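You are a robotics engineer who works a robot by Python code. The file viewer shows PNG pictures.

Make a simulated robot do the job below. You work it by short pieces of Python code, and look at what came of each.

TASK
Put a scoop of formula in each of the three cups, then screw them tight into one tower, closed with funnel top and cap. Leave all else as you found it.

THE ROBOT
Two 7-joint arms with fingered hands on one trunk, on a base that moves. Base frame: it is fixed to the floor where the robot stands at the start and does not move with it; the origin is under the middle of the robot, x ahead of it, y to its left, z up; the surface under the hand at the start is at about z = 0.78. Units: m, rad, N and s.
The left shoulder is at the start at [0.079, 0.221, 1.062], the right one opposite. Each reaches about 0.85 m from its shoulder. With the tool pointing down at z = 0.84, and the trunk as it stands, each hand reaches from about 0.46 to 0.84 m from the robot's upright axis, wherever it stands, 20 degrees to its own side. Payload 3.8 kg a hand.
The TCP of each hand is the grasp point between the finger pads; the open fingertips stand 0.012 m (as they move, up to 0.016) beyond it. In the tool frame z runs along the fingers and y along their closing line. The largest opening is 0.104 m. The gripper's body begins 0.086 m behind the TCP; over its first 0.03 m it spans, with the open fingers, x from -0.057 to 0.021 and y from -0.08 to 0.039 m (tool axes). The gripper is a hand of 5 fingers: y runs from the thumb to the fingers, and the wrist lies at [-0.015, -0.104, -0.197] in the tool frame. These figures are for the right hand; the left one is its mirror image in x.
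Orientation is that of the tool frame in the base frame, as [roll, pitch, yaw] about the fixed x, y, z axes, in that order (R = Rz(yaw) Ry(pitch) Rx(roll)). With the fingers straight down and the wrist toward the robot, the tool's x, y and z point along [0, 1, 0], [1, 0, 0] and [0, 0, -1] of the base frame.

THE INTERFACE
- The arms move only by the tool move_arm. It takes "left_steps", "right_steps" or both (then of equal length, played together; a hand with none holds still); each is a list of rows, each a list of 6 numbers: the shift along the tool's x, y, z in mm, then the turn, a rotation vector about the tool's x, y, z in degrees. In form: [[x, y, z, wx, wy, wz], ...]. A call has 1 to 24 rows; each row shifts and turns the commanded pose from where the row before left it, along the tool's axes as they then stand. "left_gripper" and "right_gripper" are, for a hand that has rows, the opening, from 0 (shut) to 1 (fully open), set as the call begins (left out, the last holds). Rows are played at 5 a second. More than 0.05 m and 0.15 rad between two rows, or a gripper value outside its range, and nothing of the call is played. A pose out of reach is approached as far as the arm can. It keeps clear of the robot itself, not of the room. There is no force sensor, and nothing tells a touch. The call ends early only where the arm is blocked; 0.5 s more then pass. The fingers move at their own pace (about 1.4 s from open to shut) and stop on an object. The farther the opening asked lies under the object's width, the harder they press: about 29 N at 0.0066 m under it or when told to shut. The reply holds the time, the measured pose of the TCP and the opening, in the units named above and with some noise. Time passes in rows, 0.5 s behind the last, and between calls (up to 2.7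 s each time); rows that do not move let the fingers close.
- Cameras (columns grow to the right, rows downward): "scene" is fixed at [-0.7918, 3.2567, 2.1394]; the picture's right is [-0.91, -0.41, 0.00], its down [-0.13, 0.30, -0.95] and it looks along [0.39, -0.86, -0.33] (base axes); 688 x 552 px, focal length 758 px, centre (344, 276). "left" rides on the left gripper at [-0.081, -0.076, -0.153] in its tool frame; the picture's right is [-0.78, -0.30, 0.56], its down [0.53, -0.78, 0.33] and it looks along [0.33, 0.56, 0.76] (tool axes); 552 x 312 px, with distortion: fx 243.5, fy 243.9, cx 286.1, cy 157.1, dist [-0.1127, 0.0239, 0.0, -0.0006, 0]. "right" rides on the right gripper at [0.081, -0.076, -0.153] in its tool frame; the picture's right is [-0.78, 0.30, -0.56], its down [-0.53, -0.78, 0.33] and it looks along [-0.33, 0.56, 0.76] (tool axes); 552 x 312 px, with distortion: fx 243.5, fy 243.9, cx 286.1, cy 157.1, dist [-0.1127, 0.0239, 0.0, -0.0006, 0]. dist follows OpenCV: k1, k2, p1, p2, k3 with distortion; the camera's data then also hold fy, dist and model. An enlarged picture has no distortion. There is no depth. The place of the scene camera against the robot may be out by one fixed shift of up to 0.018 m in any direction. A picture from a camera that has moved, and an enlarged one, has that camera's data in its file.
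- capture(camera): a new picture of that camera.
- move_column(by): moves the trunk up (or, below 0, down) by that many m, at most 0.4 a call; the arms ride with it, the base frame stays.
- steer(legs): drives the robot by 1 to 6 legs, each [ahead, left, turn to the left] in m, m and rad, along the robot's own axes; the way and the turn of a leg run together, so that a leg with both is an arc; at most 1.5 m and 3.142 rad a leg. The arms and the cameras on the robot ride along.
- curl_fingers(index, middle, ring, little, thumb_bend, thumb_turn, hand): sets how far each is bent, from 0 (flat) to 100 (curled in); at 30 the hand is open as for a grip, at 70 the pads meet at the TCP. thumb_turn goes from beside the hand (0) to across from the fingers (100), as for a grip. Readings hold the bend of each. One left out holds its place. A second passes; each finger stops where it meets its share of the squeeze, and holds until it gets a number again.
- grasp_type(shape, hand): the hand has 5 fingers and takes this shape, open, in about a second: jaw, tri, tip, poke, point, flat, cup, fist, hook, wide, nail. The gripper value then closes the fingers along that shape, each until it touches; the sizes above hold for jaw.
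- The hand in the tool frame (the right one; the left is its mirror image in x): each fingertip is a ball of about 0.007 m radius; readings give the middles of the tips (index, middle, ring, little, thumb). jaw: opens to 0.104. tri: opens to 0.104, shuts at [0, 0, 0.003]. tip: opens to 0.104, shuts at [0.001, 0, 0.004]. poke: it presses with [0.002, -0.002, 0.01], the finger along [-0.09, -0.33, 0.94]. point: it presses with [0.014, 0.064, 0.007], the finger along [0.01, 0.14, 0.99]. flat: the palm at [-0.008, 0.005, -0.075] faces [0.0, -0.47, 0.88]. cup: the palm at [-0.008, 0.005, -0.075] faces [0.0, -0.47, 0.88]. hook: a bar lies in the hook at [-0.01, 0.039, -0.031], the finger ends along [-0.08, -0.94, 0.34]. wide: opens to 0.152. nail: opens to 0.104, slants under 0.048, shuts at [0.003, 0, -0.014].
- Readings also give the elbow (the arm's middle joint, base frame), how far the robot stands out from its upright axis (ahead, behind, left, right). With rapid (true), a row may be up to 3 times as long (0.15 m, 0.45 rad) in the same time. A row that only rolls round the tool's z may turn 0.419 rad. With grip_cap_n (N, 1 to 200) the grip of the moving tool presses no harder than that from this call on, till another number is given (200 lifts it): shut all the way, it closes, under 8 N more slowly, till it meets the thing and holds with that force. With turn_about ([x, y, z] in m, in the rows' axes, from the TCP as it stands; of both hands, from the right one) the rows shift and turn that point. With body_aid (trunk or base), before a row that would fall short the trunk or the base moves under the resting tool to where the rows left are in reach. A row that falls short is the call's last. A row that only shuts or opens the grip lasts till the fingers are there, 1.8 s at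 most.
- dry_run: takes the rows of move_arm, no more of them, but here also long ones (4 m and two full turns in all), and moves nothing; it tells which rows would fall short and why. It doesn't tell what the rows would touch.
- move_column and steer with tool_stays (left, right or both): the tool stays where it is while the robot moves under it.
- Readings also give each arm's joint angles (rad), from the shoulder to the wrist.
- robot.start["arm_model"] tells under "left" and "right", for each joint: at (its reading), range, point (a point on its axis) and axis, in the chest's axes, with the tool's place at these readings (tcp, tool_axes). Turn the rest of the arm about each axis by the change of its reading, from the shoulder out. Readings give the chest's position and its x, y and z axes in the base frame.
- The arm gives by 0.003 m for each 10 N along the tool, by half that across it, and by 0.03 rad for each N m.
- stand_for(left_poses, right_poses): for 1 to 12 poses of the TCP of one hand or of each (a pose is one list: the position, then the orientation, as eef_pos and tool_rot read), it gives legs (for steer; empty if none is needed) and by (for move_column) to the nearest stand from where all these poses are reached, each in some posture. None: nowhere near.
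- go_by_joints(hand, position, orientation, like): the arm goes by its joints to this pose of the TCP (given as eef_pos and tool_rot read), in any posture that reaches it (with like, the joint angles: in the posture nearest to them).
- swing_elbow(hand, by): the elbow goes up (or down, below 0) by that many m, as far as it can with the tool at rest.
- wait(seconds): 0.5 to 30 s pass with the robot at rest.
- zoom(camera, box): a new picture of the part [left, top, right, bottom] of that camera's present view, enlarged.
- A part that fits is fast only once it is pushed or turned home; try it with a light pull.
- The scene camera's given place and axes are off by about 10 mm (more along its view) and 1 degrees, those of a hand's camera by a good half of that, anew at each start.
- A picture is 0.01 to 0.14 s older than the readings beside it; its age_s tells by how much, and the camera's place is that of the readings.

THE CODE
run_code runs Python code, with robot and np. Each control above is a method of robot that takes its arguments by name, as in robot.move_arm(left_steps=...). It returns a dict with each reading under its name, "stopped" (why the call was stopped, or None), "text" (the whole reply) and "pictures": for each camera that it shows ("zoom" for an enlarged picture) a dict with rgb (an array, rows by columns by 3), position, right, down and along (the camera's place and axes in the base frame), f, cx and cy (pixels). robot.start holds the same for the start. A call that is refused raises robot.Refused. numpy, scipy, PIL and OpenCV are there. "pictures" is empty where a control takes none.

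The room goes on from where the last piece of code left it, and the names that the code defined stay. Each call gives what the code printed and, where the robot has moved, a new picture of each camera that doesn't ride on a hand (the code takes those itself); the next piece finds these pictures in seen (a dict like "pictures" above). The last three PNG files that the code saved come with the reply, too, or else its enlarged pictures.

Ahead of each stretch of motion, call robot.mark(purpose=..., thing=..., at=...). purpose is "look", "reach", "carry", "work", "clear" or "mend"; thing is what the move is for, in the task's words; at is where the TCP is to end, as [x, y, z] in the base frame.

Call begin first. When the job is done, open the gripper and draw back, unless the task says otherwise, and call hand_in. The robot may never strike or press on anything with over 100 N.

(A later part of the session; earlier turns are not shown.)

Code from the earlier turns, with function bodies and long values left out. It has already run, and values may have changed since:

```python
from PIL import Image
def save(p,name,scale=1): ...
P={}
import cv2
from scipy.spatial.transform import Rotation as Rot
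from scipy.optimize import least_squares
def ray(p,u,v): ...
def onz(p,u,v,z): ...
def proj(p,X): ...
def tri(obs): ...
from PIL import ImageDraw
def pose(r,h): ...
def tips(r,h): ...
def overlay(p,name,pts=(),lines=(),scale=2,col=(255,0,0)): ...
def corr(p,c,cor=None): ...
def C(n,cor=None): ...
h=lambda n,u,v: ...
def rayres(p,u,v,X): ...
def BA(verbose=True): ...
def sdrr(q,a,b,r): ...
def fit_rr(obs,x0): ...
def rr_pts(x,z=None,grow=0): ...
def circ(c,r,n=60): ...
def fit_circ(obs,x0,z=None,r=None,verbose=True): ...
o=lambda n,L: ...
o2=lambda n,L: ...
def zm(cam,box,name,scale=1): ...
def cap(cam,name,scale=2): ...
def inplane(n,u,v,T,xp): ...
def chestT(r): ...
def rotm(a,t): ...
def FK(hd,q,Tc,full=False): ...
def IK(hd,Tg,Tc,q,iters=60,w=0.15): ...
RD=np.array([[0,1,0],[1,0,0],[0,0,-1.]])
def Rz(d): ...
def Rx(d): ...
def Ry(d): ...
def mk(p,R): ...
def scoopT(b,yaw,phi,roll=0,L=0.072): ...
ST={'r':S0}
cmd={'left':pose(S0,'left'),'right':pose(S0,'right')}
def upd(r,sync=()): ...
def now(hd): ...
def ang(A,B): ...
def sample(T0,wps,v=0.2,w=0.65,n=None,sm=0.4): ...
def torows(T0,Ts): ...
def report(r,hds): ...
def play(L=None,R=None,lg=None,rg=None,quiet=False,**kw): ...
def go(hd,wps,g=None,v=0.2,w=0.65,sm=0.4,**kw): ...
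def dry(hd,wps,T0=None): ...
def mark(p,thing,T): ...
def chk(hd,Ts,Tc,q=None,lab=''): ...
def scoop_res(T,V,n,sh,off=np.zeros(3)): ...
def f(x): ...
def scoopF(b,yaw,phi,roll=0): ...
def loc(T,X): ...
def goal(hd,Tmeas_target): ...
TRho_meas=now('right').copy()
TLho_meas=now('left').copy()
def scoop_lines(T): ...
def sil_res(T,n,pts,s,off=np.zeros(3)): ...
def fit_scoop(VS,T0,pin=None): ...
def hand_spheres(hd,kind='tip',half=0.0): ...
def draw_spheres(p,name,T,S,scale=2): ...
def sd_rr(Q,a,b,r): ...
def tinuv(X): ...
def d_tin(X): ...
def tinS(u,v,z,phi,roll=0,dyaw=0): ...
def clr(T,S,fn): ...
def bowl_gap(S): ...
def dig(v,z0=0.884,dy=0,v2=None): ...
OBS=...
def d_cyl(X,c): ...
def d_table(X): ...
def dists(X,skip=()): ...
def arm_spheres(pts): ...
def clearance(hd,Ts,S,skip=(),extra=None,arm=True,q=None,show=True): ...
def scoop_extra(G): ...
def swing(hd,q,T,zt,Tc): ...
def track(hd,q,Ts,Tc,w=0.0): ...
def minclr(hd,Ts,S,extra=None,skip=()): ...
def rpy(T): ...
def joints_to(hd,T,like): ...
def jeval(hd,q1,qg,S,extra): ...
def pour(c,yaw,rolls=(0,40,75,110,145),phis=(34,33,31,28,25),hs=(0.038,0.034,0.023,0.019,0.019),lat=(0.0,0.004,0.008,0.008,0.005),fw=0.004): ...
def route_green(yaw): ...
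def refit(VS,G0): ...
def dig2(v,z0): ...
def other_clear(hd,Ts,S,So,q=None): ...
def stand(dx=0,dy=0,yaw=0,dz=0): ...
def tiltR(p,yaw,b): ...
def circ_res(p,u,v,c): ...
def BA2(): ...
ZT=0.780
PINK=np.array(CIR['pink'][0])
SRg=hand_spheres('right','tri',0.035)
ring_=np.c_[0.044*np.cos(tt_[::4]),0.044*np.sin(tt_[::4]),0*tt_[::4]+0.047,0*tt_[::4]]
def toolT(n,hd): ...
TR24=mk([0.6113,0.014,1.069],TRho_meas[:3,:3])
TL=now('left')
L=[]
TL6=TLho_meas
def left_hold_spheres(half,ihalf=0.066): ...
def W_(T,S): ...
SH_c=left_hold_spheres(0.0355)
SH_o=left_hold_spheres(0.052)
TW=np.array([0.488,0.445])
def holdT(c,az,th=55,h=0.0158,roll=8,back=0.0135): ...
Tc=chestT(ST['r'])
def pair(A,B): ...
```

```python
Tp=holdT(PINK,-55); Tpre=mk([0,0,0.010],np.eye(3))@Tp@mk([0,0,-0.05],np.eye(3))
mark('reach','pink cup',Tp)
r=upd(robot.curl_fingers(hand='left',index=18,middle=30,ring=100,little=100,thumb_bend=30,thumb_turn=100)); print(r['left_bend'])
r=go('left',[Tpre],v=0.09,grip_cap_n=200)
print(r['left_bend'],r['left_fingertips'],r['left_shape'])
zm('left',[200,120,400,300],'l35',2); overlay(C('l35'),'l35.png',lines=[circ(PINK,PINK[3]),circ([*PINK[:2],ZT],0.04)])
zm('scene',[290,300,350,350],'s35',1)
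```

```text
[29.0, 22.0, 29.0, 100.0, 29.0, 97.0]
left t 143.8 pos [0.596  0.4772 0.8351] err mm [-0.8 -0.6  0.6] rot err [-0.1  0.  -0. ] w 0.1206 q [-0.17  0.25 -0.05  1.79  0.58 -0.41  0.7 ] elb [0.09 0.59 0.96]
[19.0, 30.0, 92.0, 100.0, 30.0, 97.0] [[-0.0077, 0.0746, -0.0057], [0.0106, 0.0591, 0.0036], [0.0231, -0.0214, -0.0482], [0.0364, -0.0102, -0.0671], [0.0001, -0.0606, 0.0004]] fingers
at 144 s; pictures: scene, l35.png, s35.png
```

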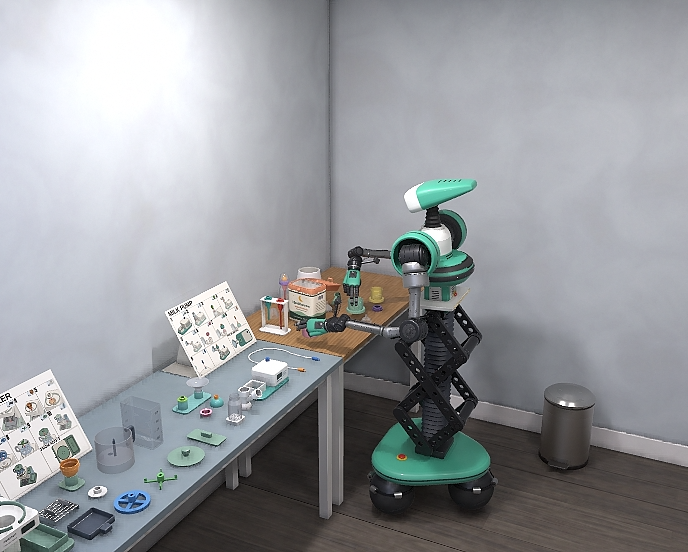

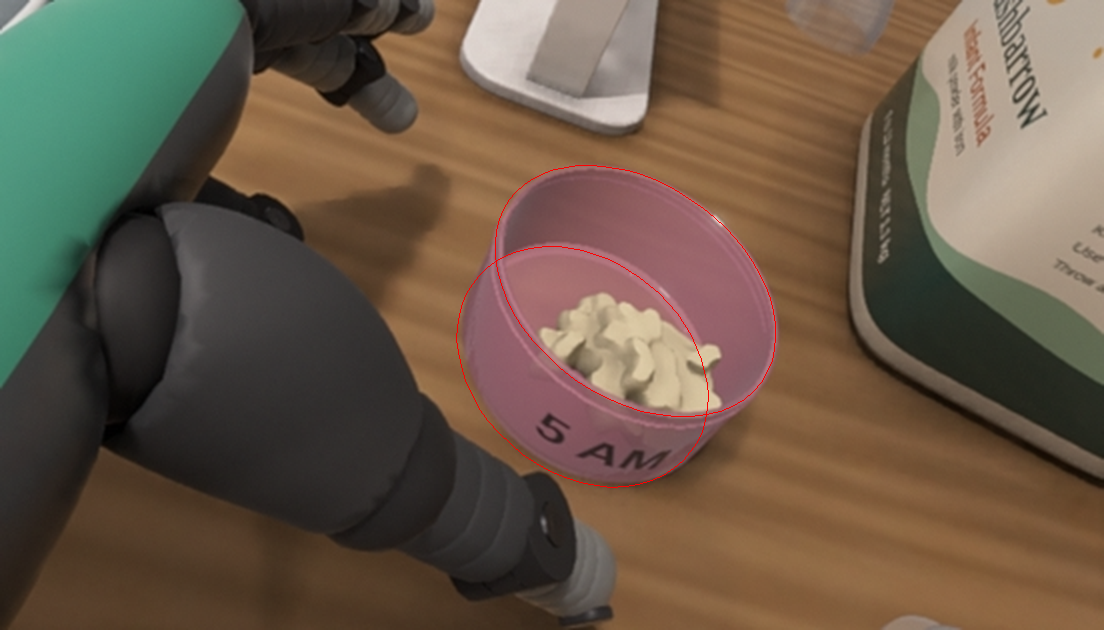

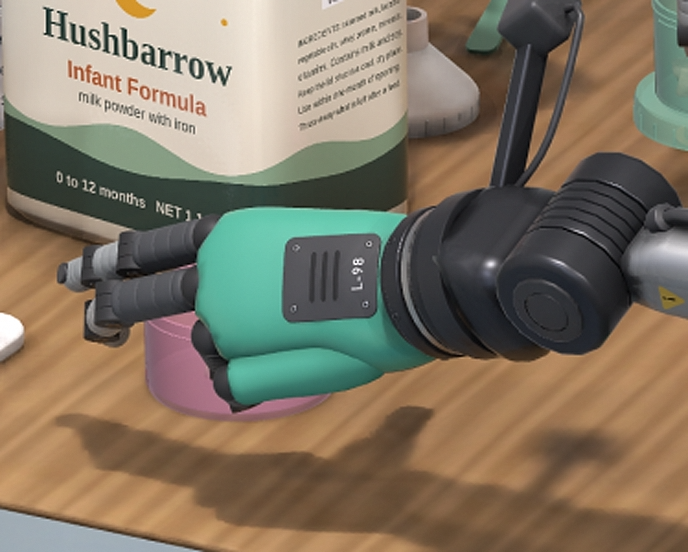

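```python
mark('reach','pink cup',Tp)
r=go('left',[goal('left',Tp)],v=0.06)
print(now('left')[:3,3]-Tp[:3,3],(tips(r,'left')[:,2]-ZT)*1000)
r=upd(robot.curl_fingers(hand='left',middle=70,thumb_bend=70)); print(r['left_bend'],r['left_fingertips'],r['left_width'])
zm('left',[200,120,400,300],'l36',2); overlay(C('l36'),'l36.png',lines=[circ(PINK,PINK[3]),circ([*PINK[:2],ZT],0.04)])
zm('scene',[290,300,350,350],'s36',1)
```

```text
left t 145.7 pos [0.6203 0.446  0.7953] err mm [-0.8  1.2  0.1] rot err [-0.1  0.1 -0.1] w 0.1207 q [-0.05  0.2  -0.16  1.58  0.5  -0.29  0.74] elb [0.12 0.58 0.95]
[ 0.      0.0018 -0.0005] [33.1583 11.2399 29.0095 23.0848  8.2142]
[19.0, 53.0, 100.0, 100.0, 32.0, 100.0] [[-0.0077, 0.0746, -0.0057], [0.0118, 0.0274, 0.0066], [0.0253, -0.0101, -0.0617], [0.0364, -0.0102, -0.0671], [0.0029, -0.0568, 0.0019]] 0.1181
at 148 s; pictures: scene, l36.png, s36.png
```

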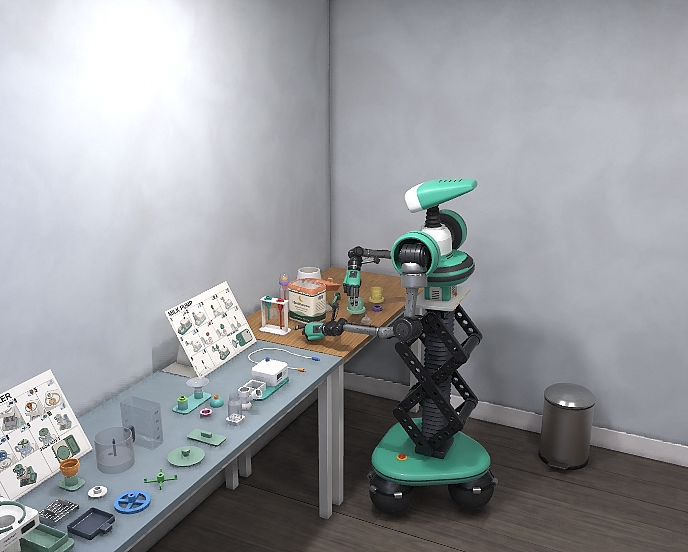

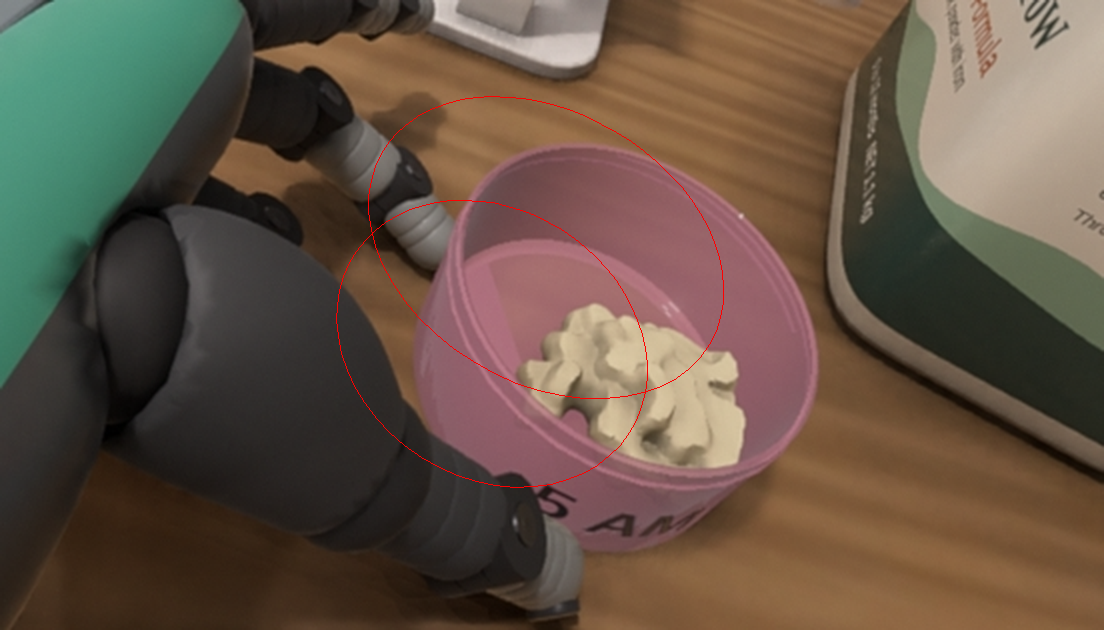

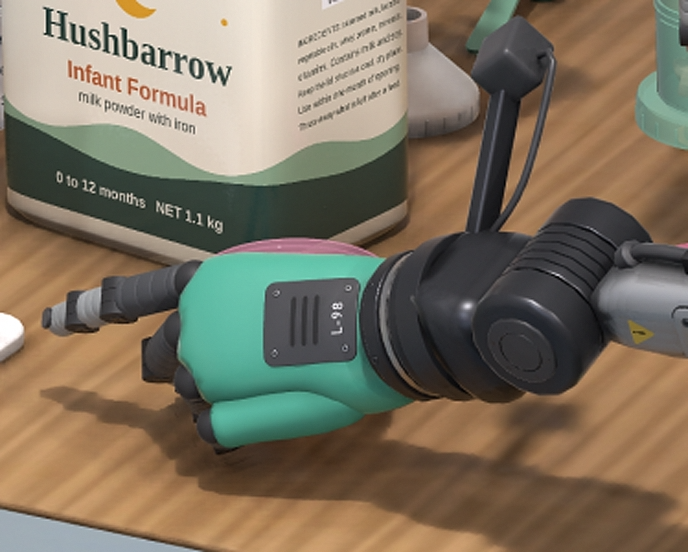

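```python
TL=now('left'); print(TL[:3,3]-Tp[:3,3],(tips(ST['r'],'left')[:,2]-ZT)*1000)
c=fit_circ(o2('l36',[(575,143),(660,160),(750,222),(805,305),(817,370),(795,435),(740,475),(670,480),(560,432),(480,345),(455,255),(475,185),(520,153)]),PINK,r=0.0403)
print('cup in tool',loc(TL,[c[0],c[1],ZT+0.0158]))
tl=tips(ST['r'],'left'); print('tip radial',np.hypot(*(tl[:,:2]-c[:2]).T),'angles',np.degrees(np.arctan2(*(tl[:,:2]-c[:2]).T[::-1])))
cap('right','r36'); zm('left',[230,215,330,312],'l36b',2)
```

```text
[0.0008 0.0016 0.0024] [36.221   7.9601 31.5965 25.6253  8.2803]
[0.6181 0.4134 0.822  0.0403] [-0.1  0.6  0.2 -0.2 -0.4 -0.4  0.2  0.5  0.2 -0.  -0.4  0.  -0.2]
cup in tool [-0.0149 -0.0193  0.0217]
tip radial [0.0959 0.0553 0.0917 0.1025 0.0454] angles [ 46.76    60.7266 116.0124 116.173  175.0015]
at 148 s; pictures: r36.png, l36b.png
```

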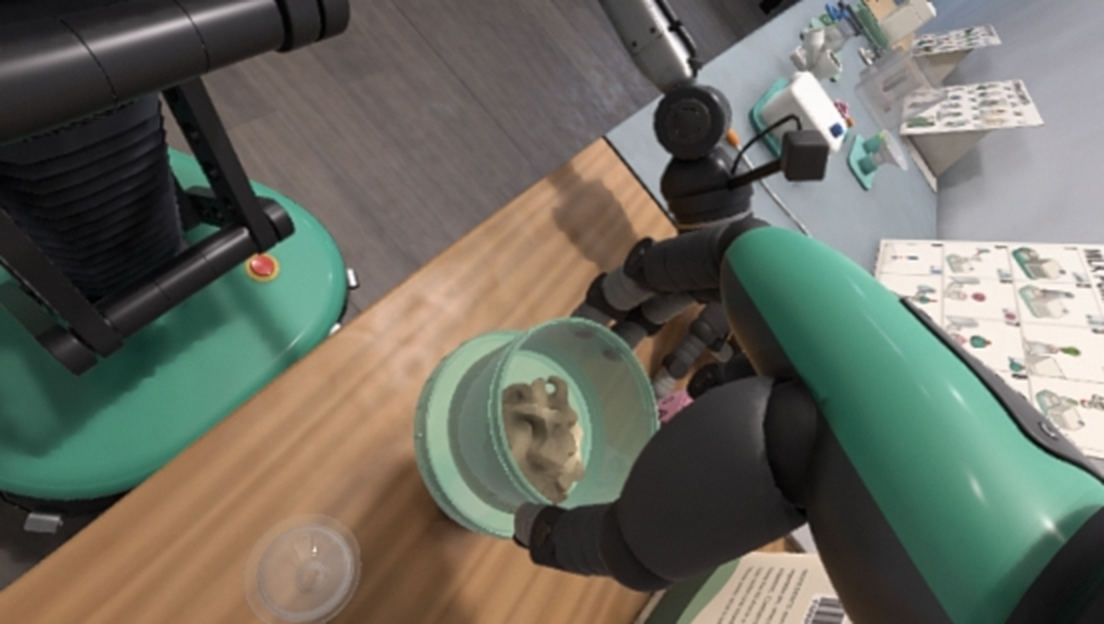

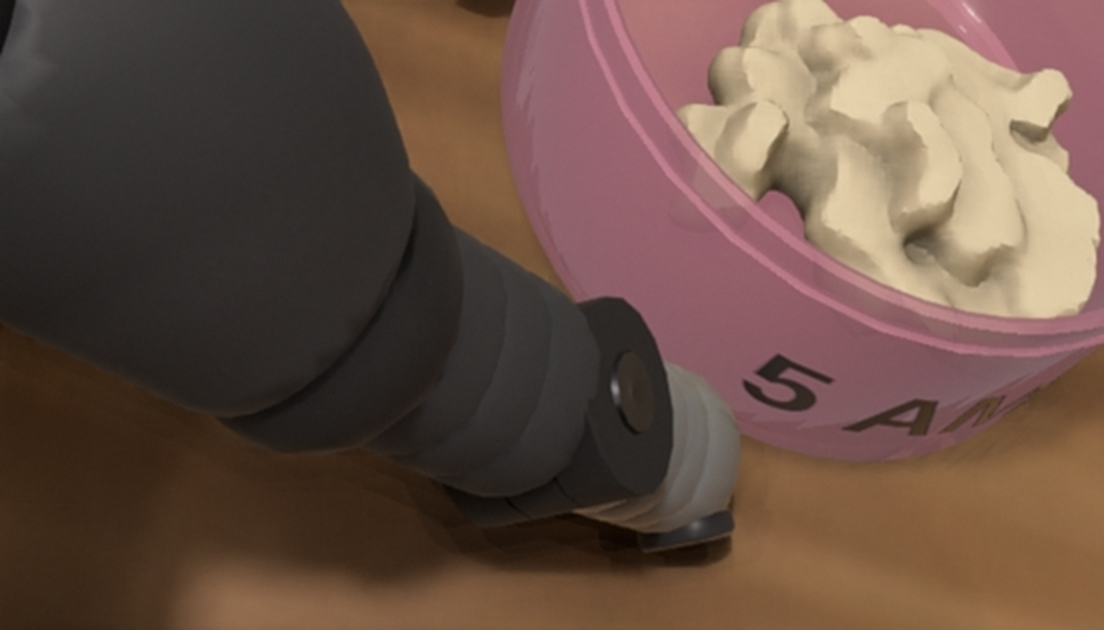

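```python
def holdT(c,az,th=57,h=0.0186,roll=8,back=0.0125):
    R=Rz(az+90)@RD@Ry(-th)@Rz(roll); return mk([c[0]-back*np.cos(np.radians(az)),c[1]-back*np.sin(np.radians(az)),ZT+h],R)
PK=c.copy()
Tp=holdT(PK,-55)
mark('mend','pink cup',Tp)
r=upd(robot.curl_fingers(hand='left',middle=34,thumb_bend=33,thumb_turn=97)); print(r['left_bend'],r['left_fingertips'])
zm('left',[200,120,400,300],'l37',2); overlay(C('l37'),'l37.png',lines=[circ(PK,0.0403)])
```

```text
[19.0, 40.0, 100.0, 100.0, 33.0, 95.0] [[-0.0077, 0.0746, -0.0057], [0.0146, 0.0451, 0.0051], [0.0253, -0.0101, -0.0617], [0.0364, -0.0102, -0.0671], [-0.0054, -0.0562, 0.003]]
at 149 s; pictures: scene, l37.png
```

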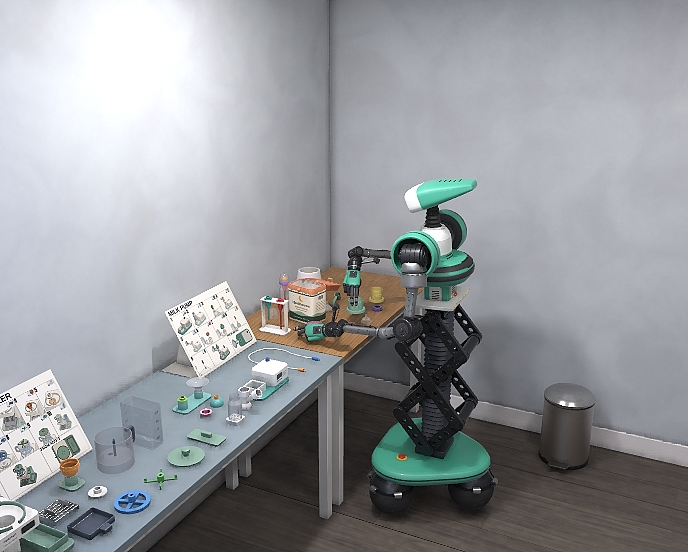

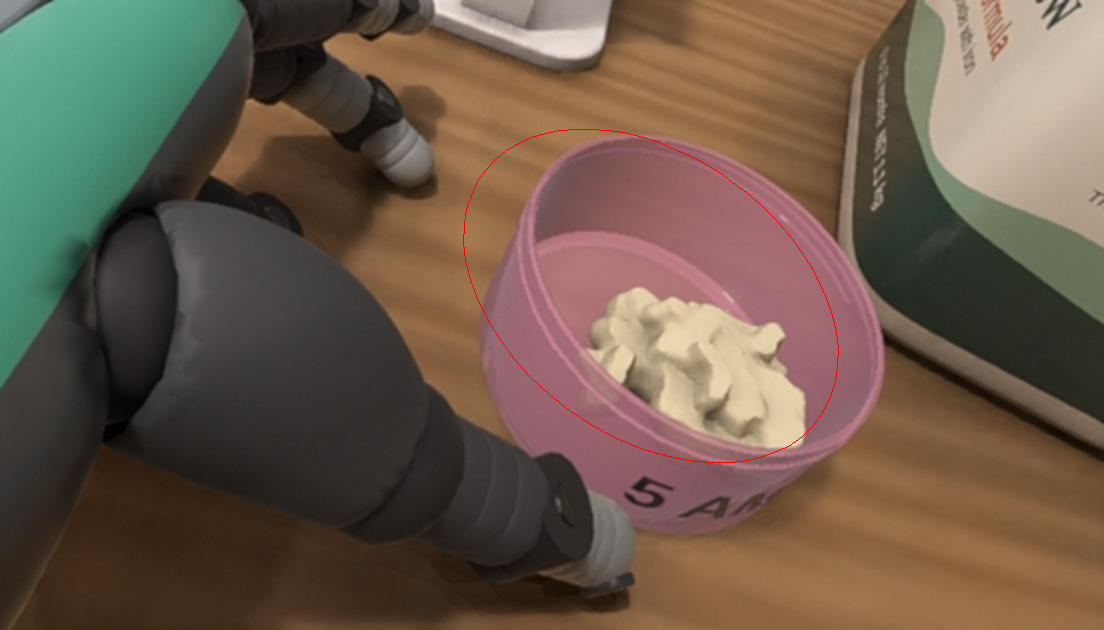

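```python
c=fit_circ(o2('l37',[(640,136),(720,152),(810,210),(870,295),(885,355),(865,415),(815,455),(760,462),(640,415),(555,330),(522,240),(545,175),(585,146)]),PINK,r=0.0403); PK=c.copy()
OBS['pink']=[*PK[:2],0.0403,0.82]
TL=now('left'); tl=tips(ST['r'],'left'); print('tip radial',np.hypot(*(tl[:,:2]-c[:2]).T),'tin',d_tin(np.array([[*c[:2],0.8]])), TL[:3,3]-cmd['left'][:3,3])
Tp=holdT(PK,-55)
Tm=holdT(PK,-55,h=0.021,back=0.03)
s=sample(cmd['left'],[Tm,Tp],v=0.04)
SH_m=left_hold_spheres(0.048)
clearance('left',s,SH_m,skip=('table',),arm=False); clearance('left',s,SH_m,skip=('table','pink'),arm=False)
```

```text
[0.6223 0.4015 0.8217 0.0403] [-0.4  1.   1.3 -0.  -0.4 -1.3 -0.3  0.4  0.4  0.5  0.4 -0.8 -1. ]
tip radial [0.1021 0.0807 0.1054 0.1162 0.0493] tin [0.0773] [-0.001   0.0018  0.0019]
1:pink/h56 4:pink/h56 8:pink/h56 11:pink/h56 12:pink/h56 10:pink/h56 8:pink/h57 8:pink/h57 | margin 9.00 err 0.000
31:rack1/h15 32:rack1/h15 35:rack1/h15 37:rack1/h15 33:gteat/h56 27:gteat/h56 23:gteat/h56 22:gteat/h56 | margin 9.00 err 0.000
at 149 s; pictures: none, as the robot has not moved
```

```python
mark('mend','pink cup',Tp)
r=play(L=s)
tl=tips(r,'left'); print(r['left_bend'],r['left_fingertips']); print('heights',(tl[:,2]-ZT)*1000,'radial',np.hypot(*(tl[:,:2]-PK[:2]).T))
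zm('left',[200,120,400,300],'l38',2); overlay(C('l38'),'l38.png',lines=[circ(PK,0.0403)])
```

```text
left t 151.2 pos [0.6159 0.4121 0.7994] err mm [0.8 0.3 0.8] rot err [-0.   0.2  0. ] w 0.1172 q [-0.07  0.11 -0.16  1.6   0.44 -0.28  0.73] elb [0.11 0.55 0.95]
[19.0, 34.0, 100.0, 100.0, 33.0, 96.0] [[-0.0077, 0.0746, -0.0057], [0.0106, 0.054, 0.0042], [0.0253, -0.0101, -0.0617], [0.0364, -0.0079, -0.0673], [-0.0054, -0.0562, 0.003]]
heights [37.3991 14.4587 30.9469 25.0433 15.8431] radial [0.0741 0.0568 0.0787 0.089  0.0567]
at 151 s; pictures: scene, l38.png
```

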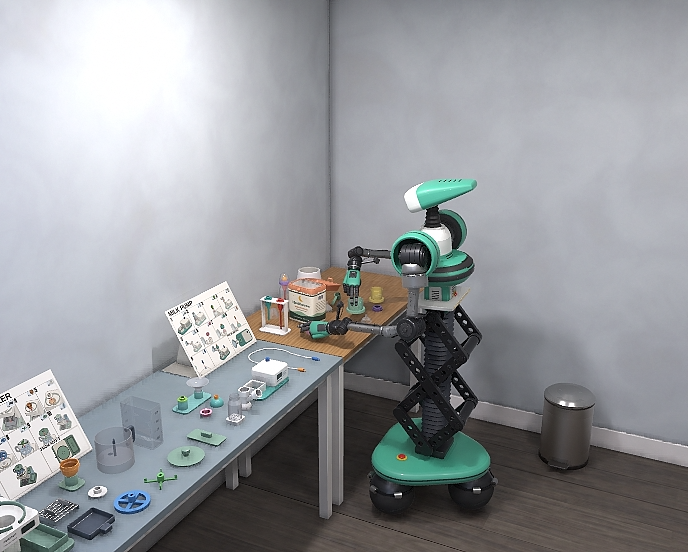

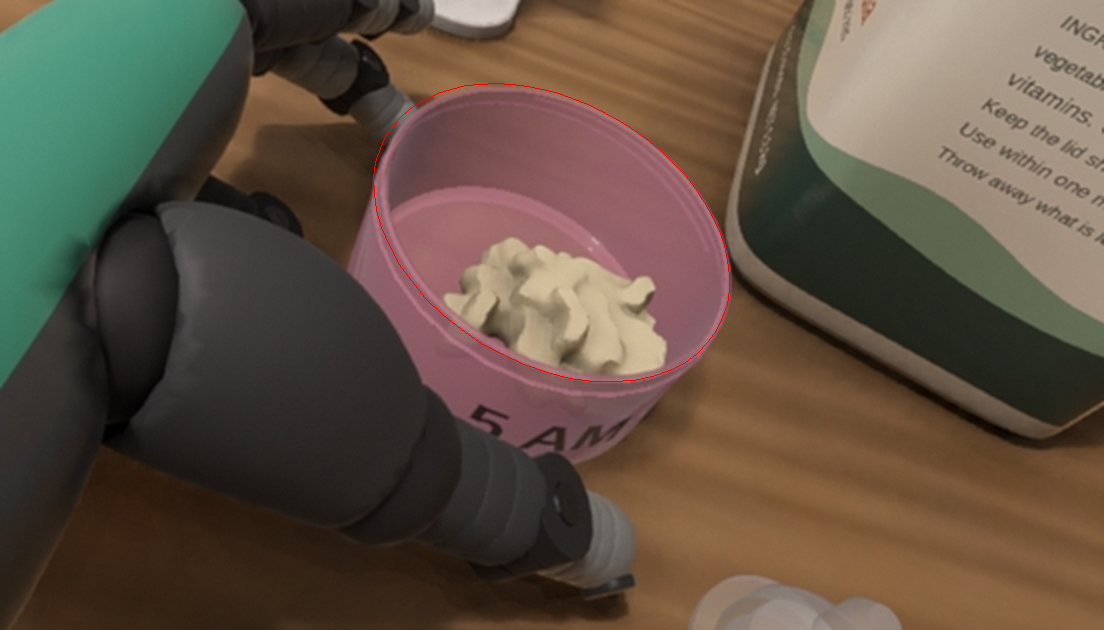

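```python
r=upd(robot.curl_fingers(hand='left',middle=70,thumb_bend=70,thumb_turn=100))
tl=tips(r,'left'); print(r['left_bend'],r['left_fingertips']); print('heights',(tl[:,2]-ZT)*1000,'radial',np.hypot(*(tl[:,:2]-PK[:2]).T)); report(r,['left'])
zm('left',[200,120,400,300],'l39',2); overlay(C('l39'),'l39.png',lines=[circ(PK,0.0403)])
```

```text
[19.0, 26.0, 100.0, 100.0, 68.0, 100.0] [[-0.0077, 0.0746, -0.0057], [0.0154, 0.0649, 0.0064], [0.0253, -0.0101, -0.0617], [0.0364, -0.0079, -0.0673], [0.0049, -0.0168, 0.0053]]
heights [39.793  12.8637 32.7564 26.8704 12.3186] radial [0.0726 0.0668 0.079  0.0893 0.0203]
left t 152.4 pos [0.6147 0.4115 0.8013] err mm [-0.4 -0.3  2.7] rot err [ 0.2 -0.2  0.1] w 0.0792 q [-0.07  0.11 -0.16  1.6   0.44 -0.27  0.73] elb [0.11 0.55 0.95]
at 153 s; pictures: scene, l39.png
```

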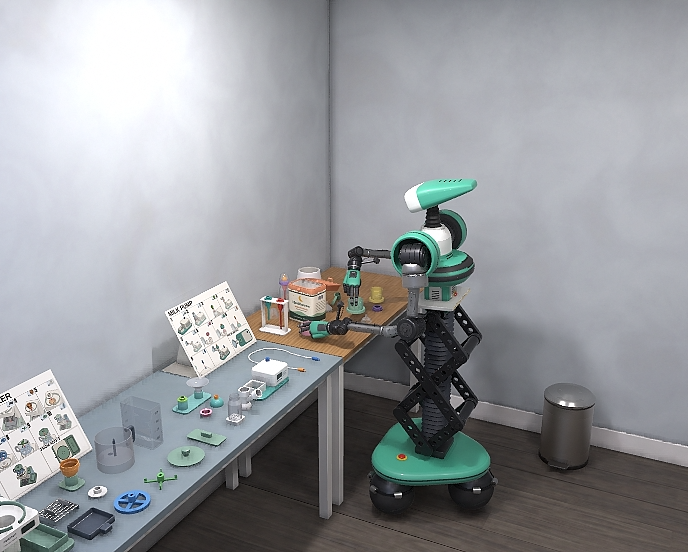

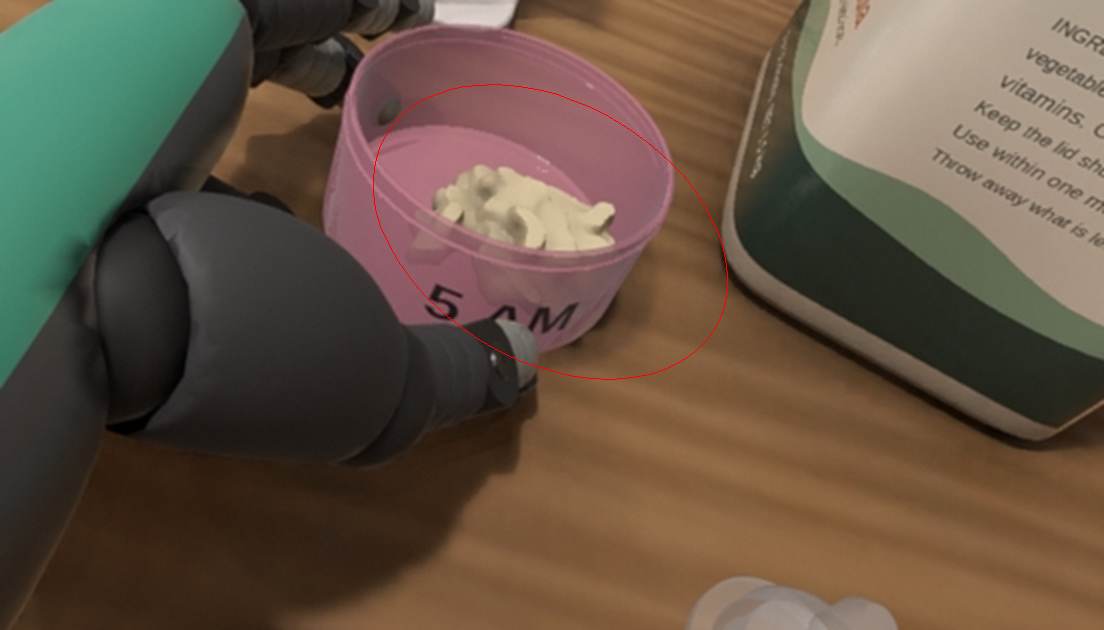

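```python
cap('left','l40')
zm('left',[200,0,400,180],'l40z',2)
zm('scene',[270,280,360,360],'s40z',2)
print(ST['r'].keys())
```

```text
dict_keys(['stopped', 'text', 't', 'left_eef_pos', 'left_tool_rot', 'left_width', 'left_shape', 'left_bend', 'left_fingertips', 'left_joint angles', 'left_elbow', 'right_eef_pos', 'right_tool_rot', 'right_width', 'right_shape', 'right_bend', 'right_fingertips', 'right_joint angles', 'right_elbow', 'trunk travel left (down, up)', 'robot x, y, heading', 'stands out', 'chest position', 'chest axes', 'pictures'])
at 153 s; pictures: l40.png, l40z.png, s40z.png
```

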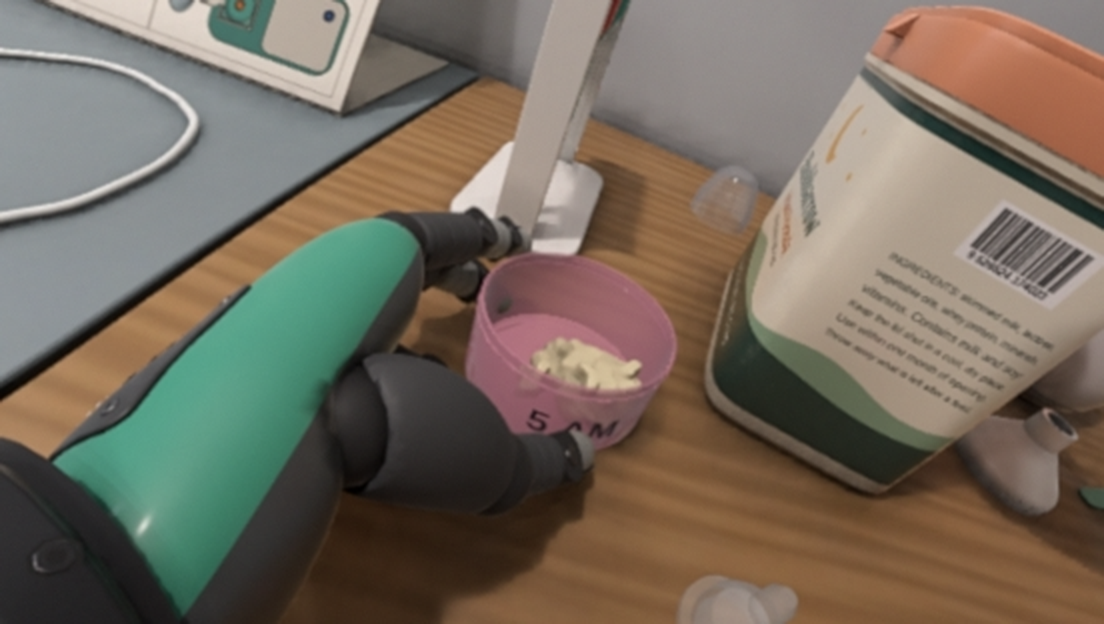

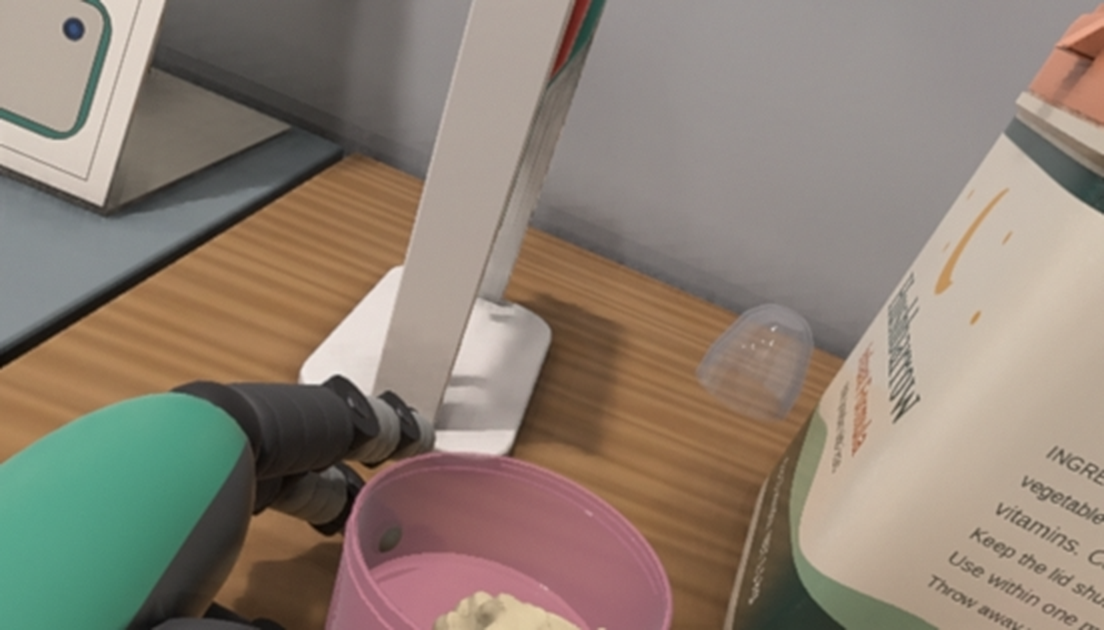

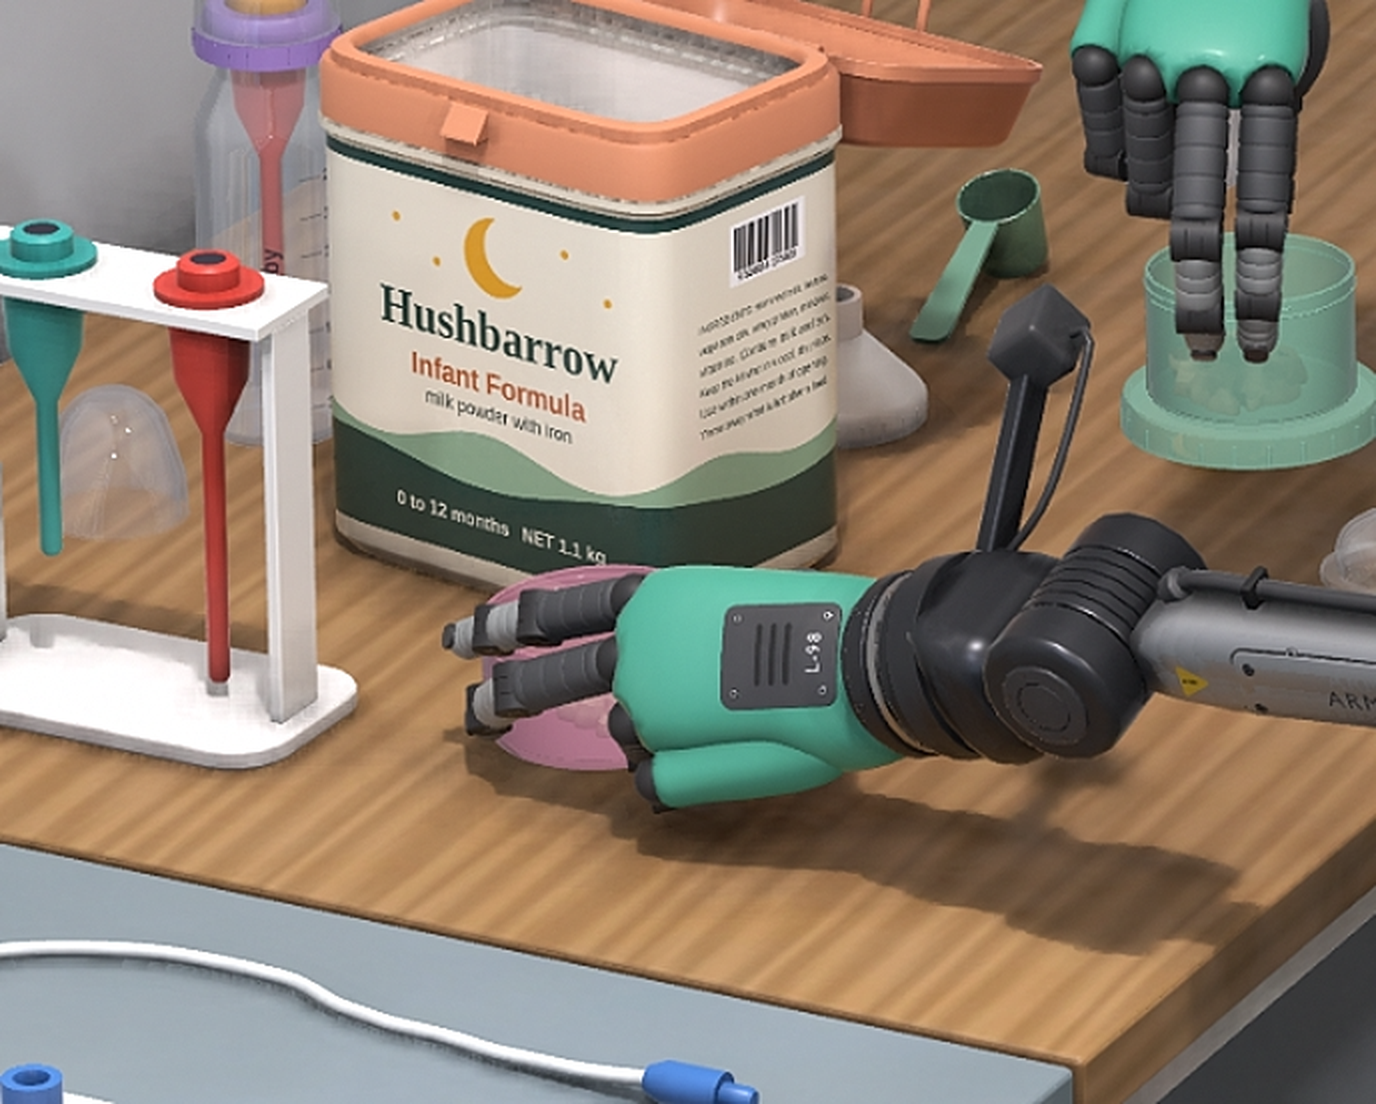

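```python
zm('left',[215,110,355,240],'l41',2)
cap('right','r41')
r=ST['r']
print(r['left_bend'],np.round(r['left_fingertips'],4),np.round(tips(r,'left'),4))
print(np.round(now('left'),4),np.round(cmd['left'],4))
print(P['l41']['rgb'].shape)
```

```text
[19.0, 26.0, 100.0, 100.0, 68.0, 100.0] [[-0.0077  0.0746 -0.0057]
 [ 0.0154  0.0649  0.0064]
 [ 0.0253 -0.0101 -0.0617]
 [ 0.0364 -0.0079 -0.0673]
 [ 0.0049 -0.0168  0.0053]] [[0.6771 0.4492 0.8198]
 [0.6702 0.4481 0.7929]
 [0.5714 0.4619 0.8128]
 [0.5684 0.4727 0.8069]
 [0.602  0.4019 0.7923]]
[[-0.1938  0.8537  0.4834  0.6147]
 [ 0.524   0.5066 -0.6847  0.4115]
 [-0.8294  0.1206 -0.5455  0.8013]
 [ 0.      0.      0.      1.    ]] [[-0.1953  0.8547  0.481   0.6151]
 [ 0.5216  0.5059 -0.687   0.4118]
 [-0.8305  0.1167 -0.5446  0.7986]
 [ 0.      0.      0.      1.    ]]
(315, 552, 3)
at 153 s; pictures: l41.png, r41.png
```

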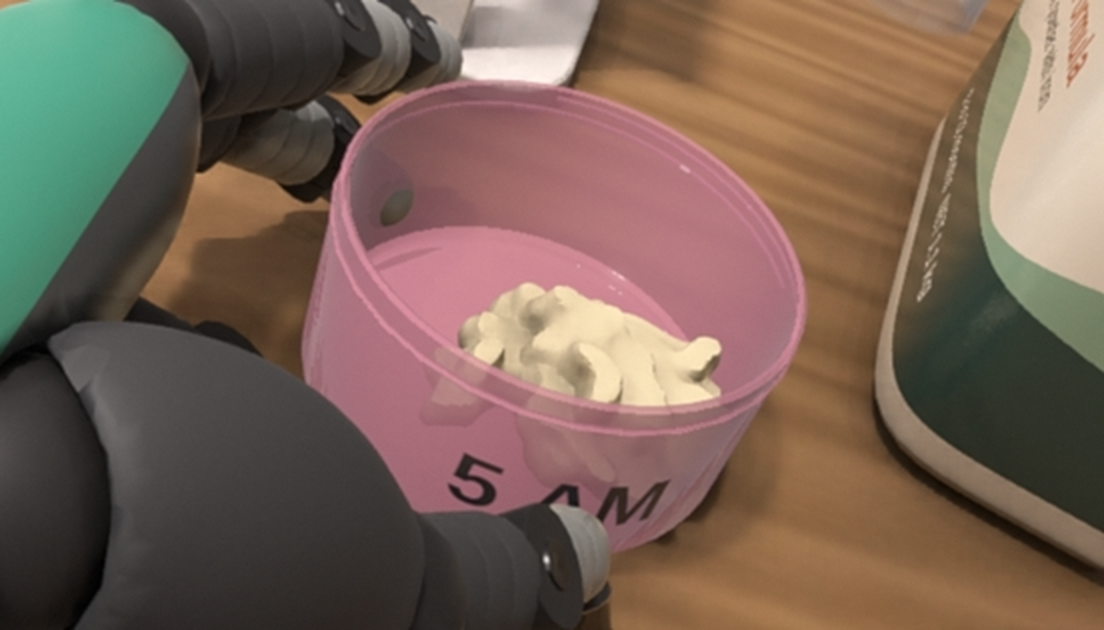

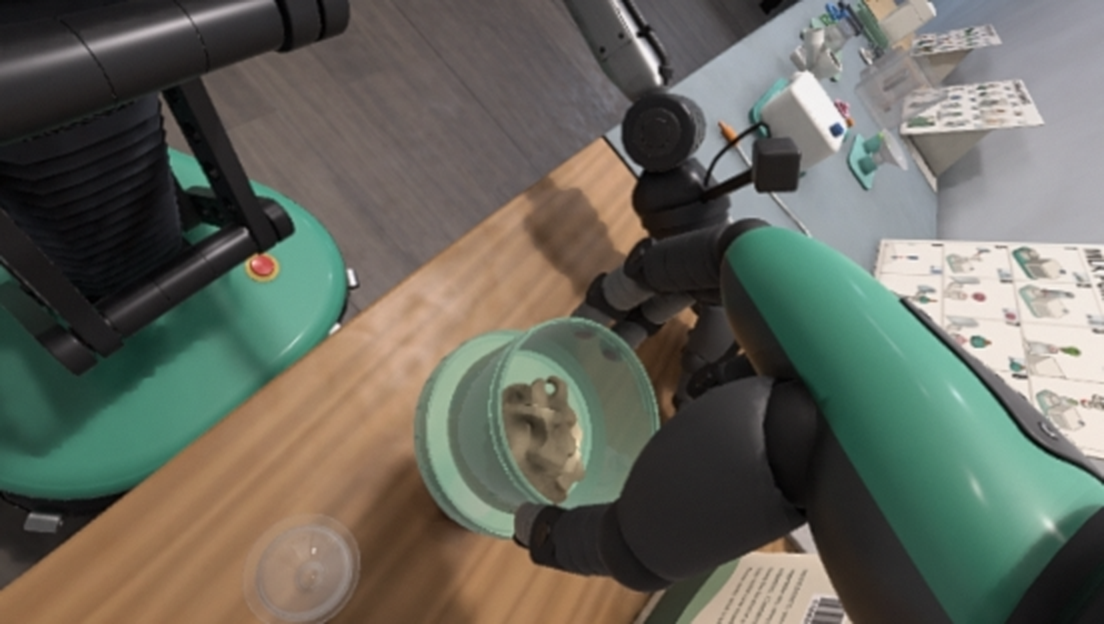

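```python
def ray(p,u,v):
    a=onz(p,u,v,0.0); o_=np.array(p['position']); d=a-o_; 
    if np.dot(d,p['along'])<0: d=-d
    return o_,d/np.linalg.norm(d)
def fit_circ3(obs,x0,r,verbose=True,wt=0.0):
    """obs (name,u,v[,dz,r]) ; x=(cx,cy,cz,ax,ay)"""
    rs=[ray(C(q[0]),q[1],q[2]) for q in obs]
    def f(x):
        R=Rot.from_rotvec([x[3],x[4],0]).as_matrix(); n=R[:,2]; out=[]
        for q,(o_,d) in zip(obs,rs):
            dz=q[3] if len(q)>3 else 0; rr=q[4] if len(q)>4 else r
            c=x[:3]+n*dz; t=np.dot(c-o_,n)/np.dot(d,n); out.append((np.linalg.norm(o_+t*d-c)-rr)*1e3)
        return out+[wt*x[3],wt*x[4]]
    s=least_squares(f,x0,x_scale=0.01,loss='soft_l1')
    if verbose: print(np.round(s.x[:3],4),'tilt deg',np.round(np.degrees(s.x[3:]),1),np.round(s.fun,1))
    return s.x
rim=o2('l41',[(480,79),(560,88),(640,117),(720,164),(780,228),(805,295),(790,352),(420,91),(372,120),(342,165),(334,205)])+o2('l41',[(350,262),(400,328),(470,376),(560,407),(650,416),(730,400)])
x=fit_circ3(rim,[0.642,0.415,0.82,0,0],0.040)
x2=fit_circ(rim,[0.642,0.415,0.82,0.04],z=0.82)
x2=fit_circ(rim,[0.642,0.415,0.82,0.04],r=0.04)
print(loc(now('left'),x[:3]))
overlay(C('l41'),'ov.png',[],[circ([x2[0],x2[1],x2[2]],0.04),circ([x2[0],x2[1],x2[2]-0.04],0.04),circ([x2[0],x2[1],x2[2]-0.038],0.038)],2)
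```

```text
Traceback (most recent call last):
  File "code101", line 2, in ray
    a=onz(p,u,v,0.0); o_=np.array(p['position']); d=a-o_;
  File "code5", line 16, in onz
    o,d=ray(p,u,v); return o+d*(z-o[2])/d[2]
        ~~~^^^^^^^
  File "code101", line 2, in ray
    a=onz(p,u,v,0.0); o_=np.array(p['position']); d=a-o_;
  File "code5", line 16, in onz
    o,d=ray(p,u,v); return o+d*(z-o[2])/d[2]
        ~~~^^^^^^^
RecursionError: maximum recursion depth exceeded
at 153 s; pictures: none, as the robot has not moved
```

```python
def ray(p,u,v):
    fx=p['f']; fy=p.get('fy',fx) or fx
    if p.get('dist') is not None and np.any(np.array(p['dist'])!=0):
        K=np.array([[fx,0,p['cx']],[0,fy,p['cy']],[0,0,1.]])
        q=cv2.undistortPointsIter(np.array([[[u,v]]],float),K,np.array(p['dist'],float),None,None,(3,100,1e-9))[0,0]
        x,y=q
    else: x=(u-p['cx'])/fx; y=(v-p['cy'])/fy
    d=np.array(p['right'])*x+np.array(p['down'])*y+np.array(p['along'])
    return np.array(p['position'],float),d/np.linalg.norm(d)
rim=o2('l41',[(480,79),(560,88),(640,117),(720,164),(780,228),(805,295),(790,352),(420,91),(372,120),(342,165),(334,205)])+o2('l41',[(350,262),(400,328),(470,376),(560,407),(650,416),(730,400)])
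x=fit_circ3(rim,[0.642,0.415,0.82,0,0],0.040)
x2=fit_circ(rim,[0.642,0.415,0.82,0.04],z=0.82)
x2=fit_circ(rim,[0.642,0.415,0.82,0.04],r=0.04)
print(loc(now('left'),x[:3]))
overlay(C('l41'),'ov.png',[],[circ([x2[0],x2[1],x2[2]],0.04),circ([x2[0],x2[1],x2[2]-0.04],0.04),circ([x2[0],x2[1],x2[2]-0.038],0.038)],2)
```

```text
[0.6456 0.4148 0.8208] tilt deg [-2.6  0.3] [ 0.9  0.2 -0.9 -0.3  0.2  0.5  0.   0.3 -0.4 -0.6 -0.1  0.1  0.5  0.4 -0.2 -0.4 -0.3 -0.   0. ]
[0.6464 0.4141 0.82   0.0403] [-0.2 -0.4 -0.5  0.9  1.5  1.1 -0.4 -0.5 -0.6 -0.1  0.7  1.1  1.2  0.6 -0.8 -1.6 -1.5]
[0.6453 0.4142 0.8208 0.04  ] [-0.2 -0.4 -0.6  0.9  1.5  1.  -0.5 -0.6 -0.7 -0.2  0.7  1.1  1.2  0.5 -0.8 -1.6 -1.5]
[-0.0204  0.0304  0.0021]
at 153 s; pictures: ov.png
```

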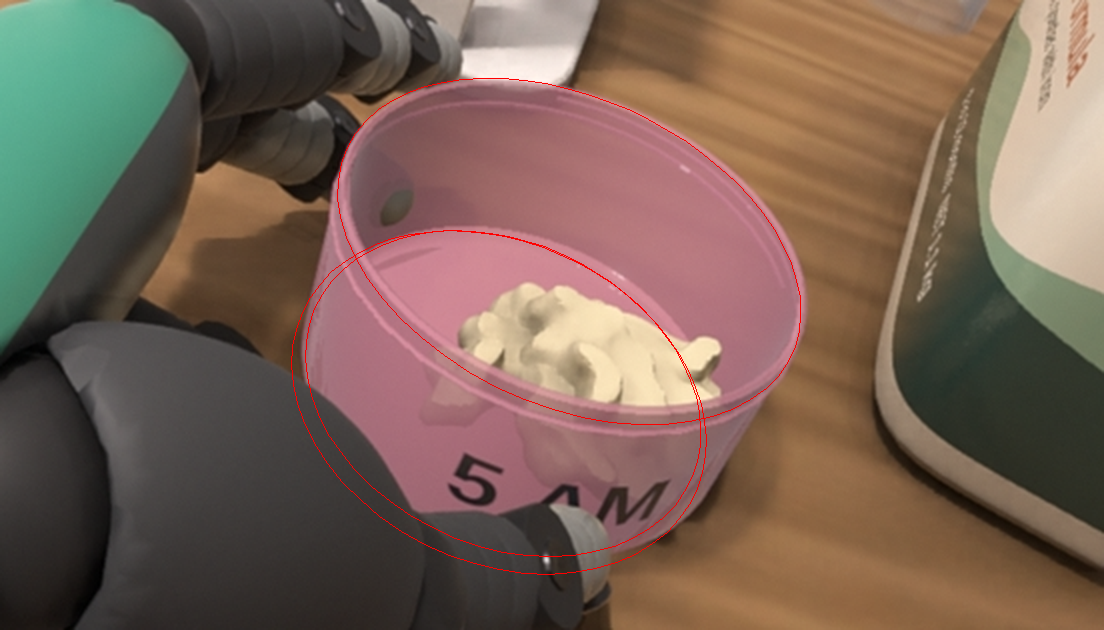

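```python
def LH(hm,ht,ihalf=0.066):
    A=left_hold_spheres(hm,ihalf); B=left_hold_spheres(ht,ihalf)
    S=A.copy(); n0=15+15+13+13
    S[n0:n0+15]=B[n0:n0+15]; return S
S=LH(0.058,0.010)
def ovs(p,name,T,S,scale=2):
    im=Image.fromarray(p['rgb']).resize((p['rgb'].shape[1]*scale,p['rgb'].shape[0]*scale),Image.LANCZOS); d=ImageDraw.Draw(im)
    for s in S:
        X=T[:3,:3]@s[:3]+T[:3,3]; dd=np.dot(X-p['position'],p['along'])
        if dd<0.03: continue
        u,v=proj(p,X)[0]*scale; rr=s[3]*p['f']/dd*scale; d.ellipse([u-rr,v-rr,u+rr,v+rr],outline=(255,0,0))
    im.save(name)
ovs(C('l40'),'ov1.png',now('left'),S[:86])
ovs(C('s40z'),'ov2.png',now('left'),S)
print(SH_c.shape,SH_o.shape,SRg.shape,ring_.shape if hasattr(ring_,'shape') else ring_)
```

```text
(96, 4) (96, 4) (79, 4) (12, 4)
at 153 s; pictures: ov1.png, ov2.png
```

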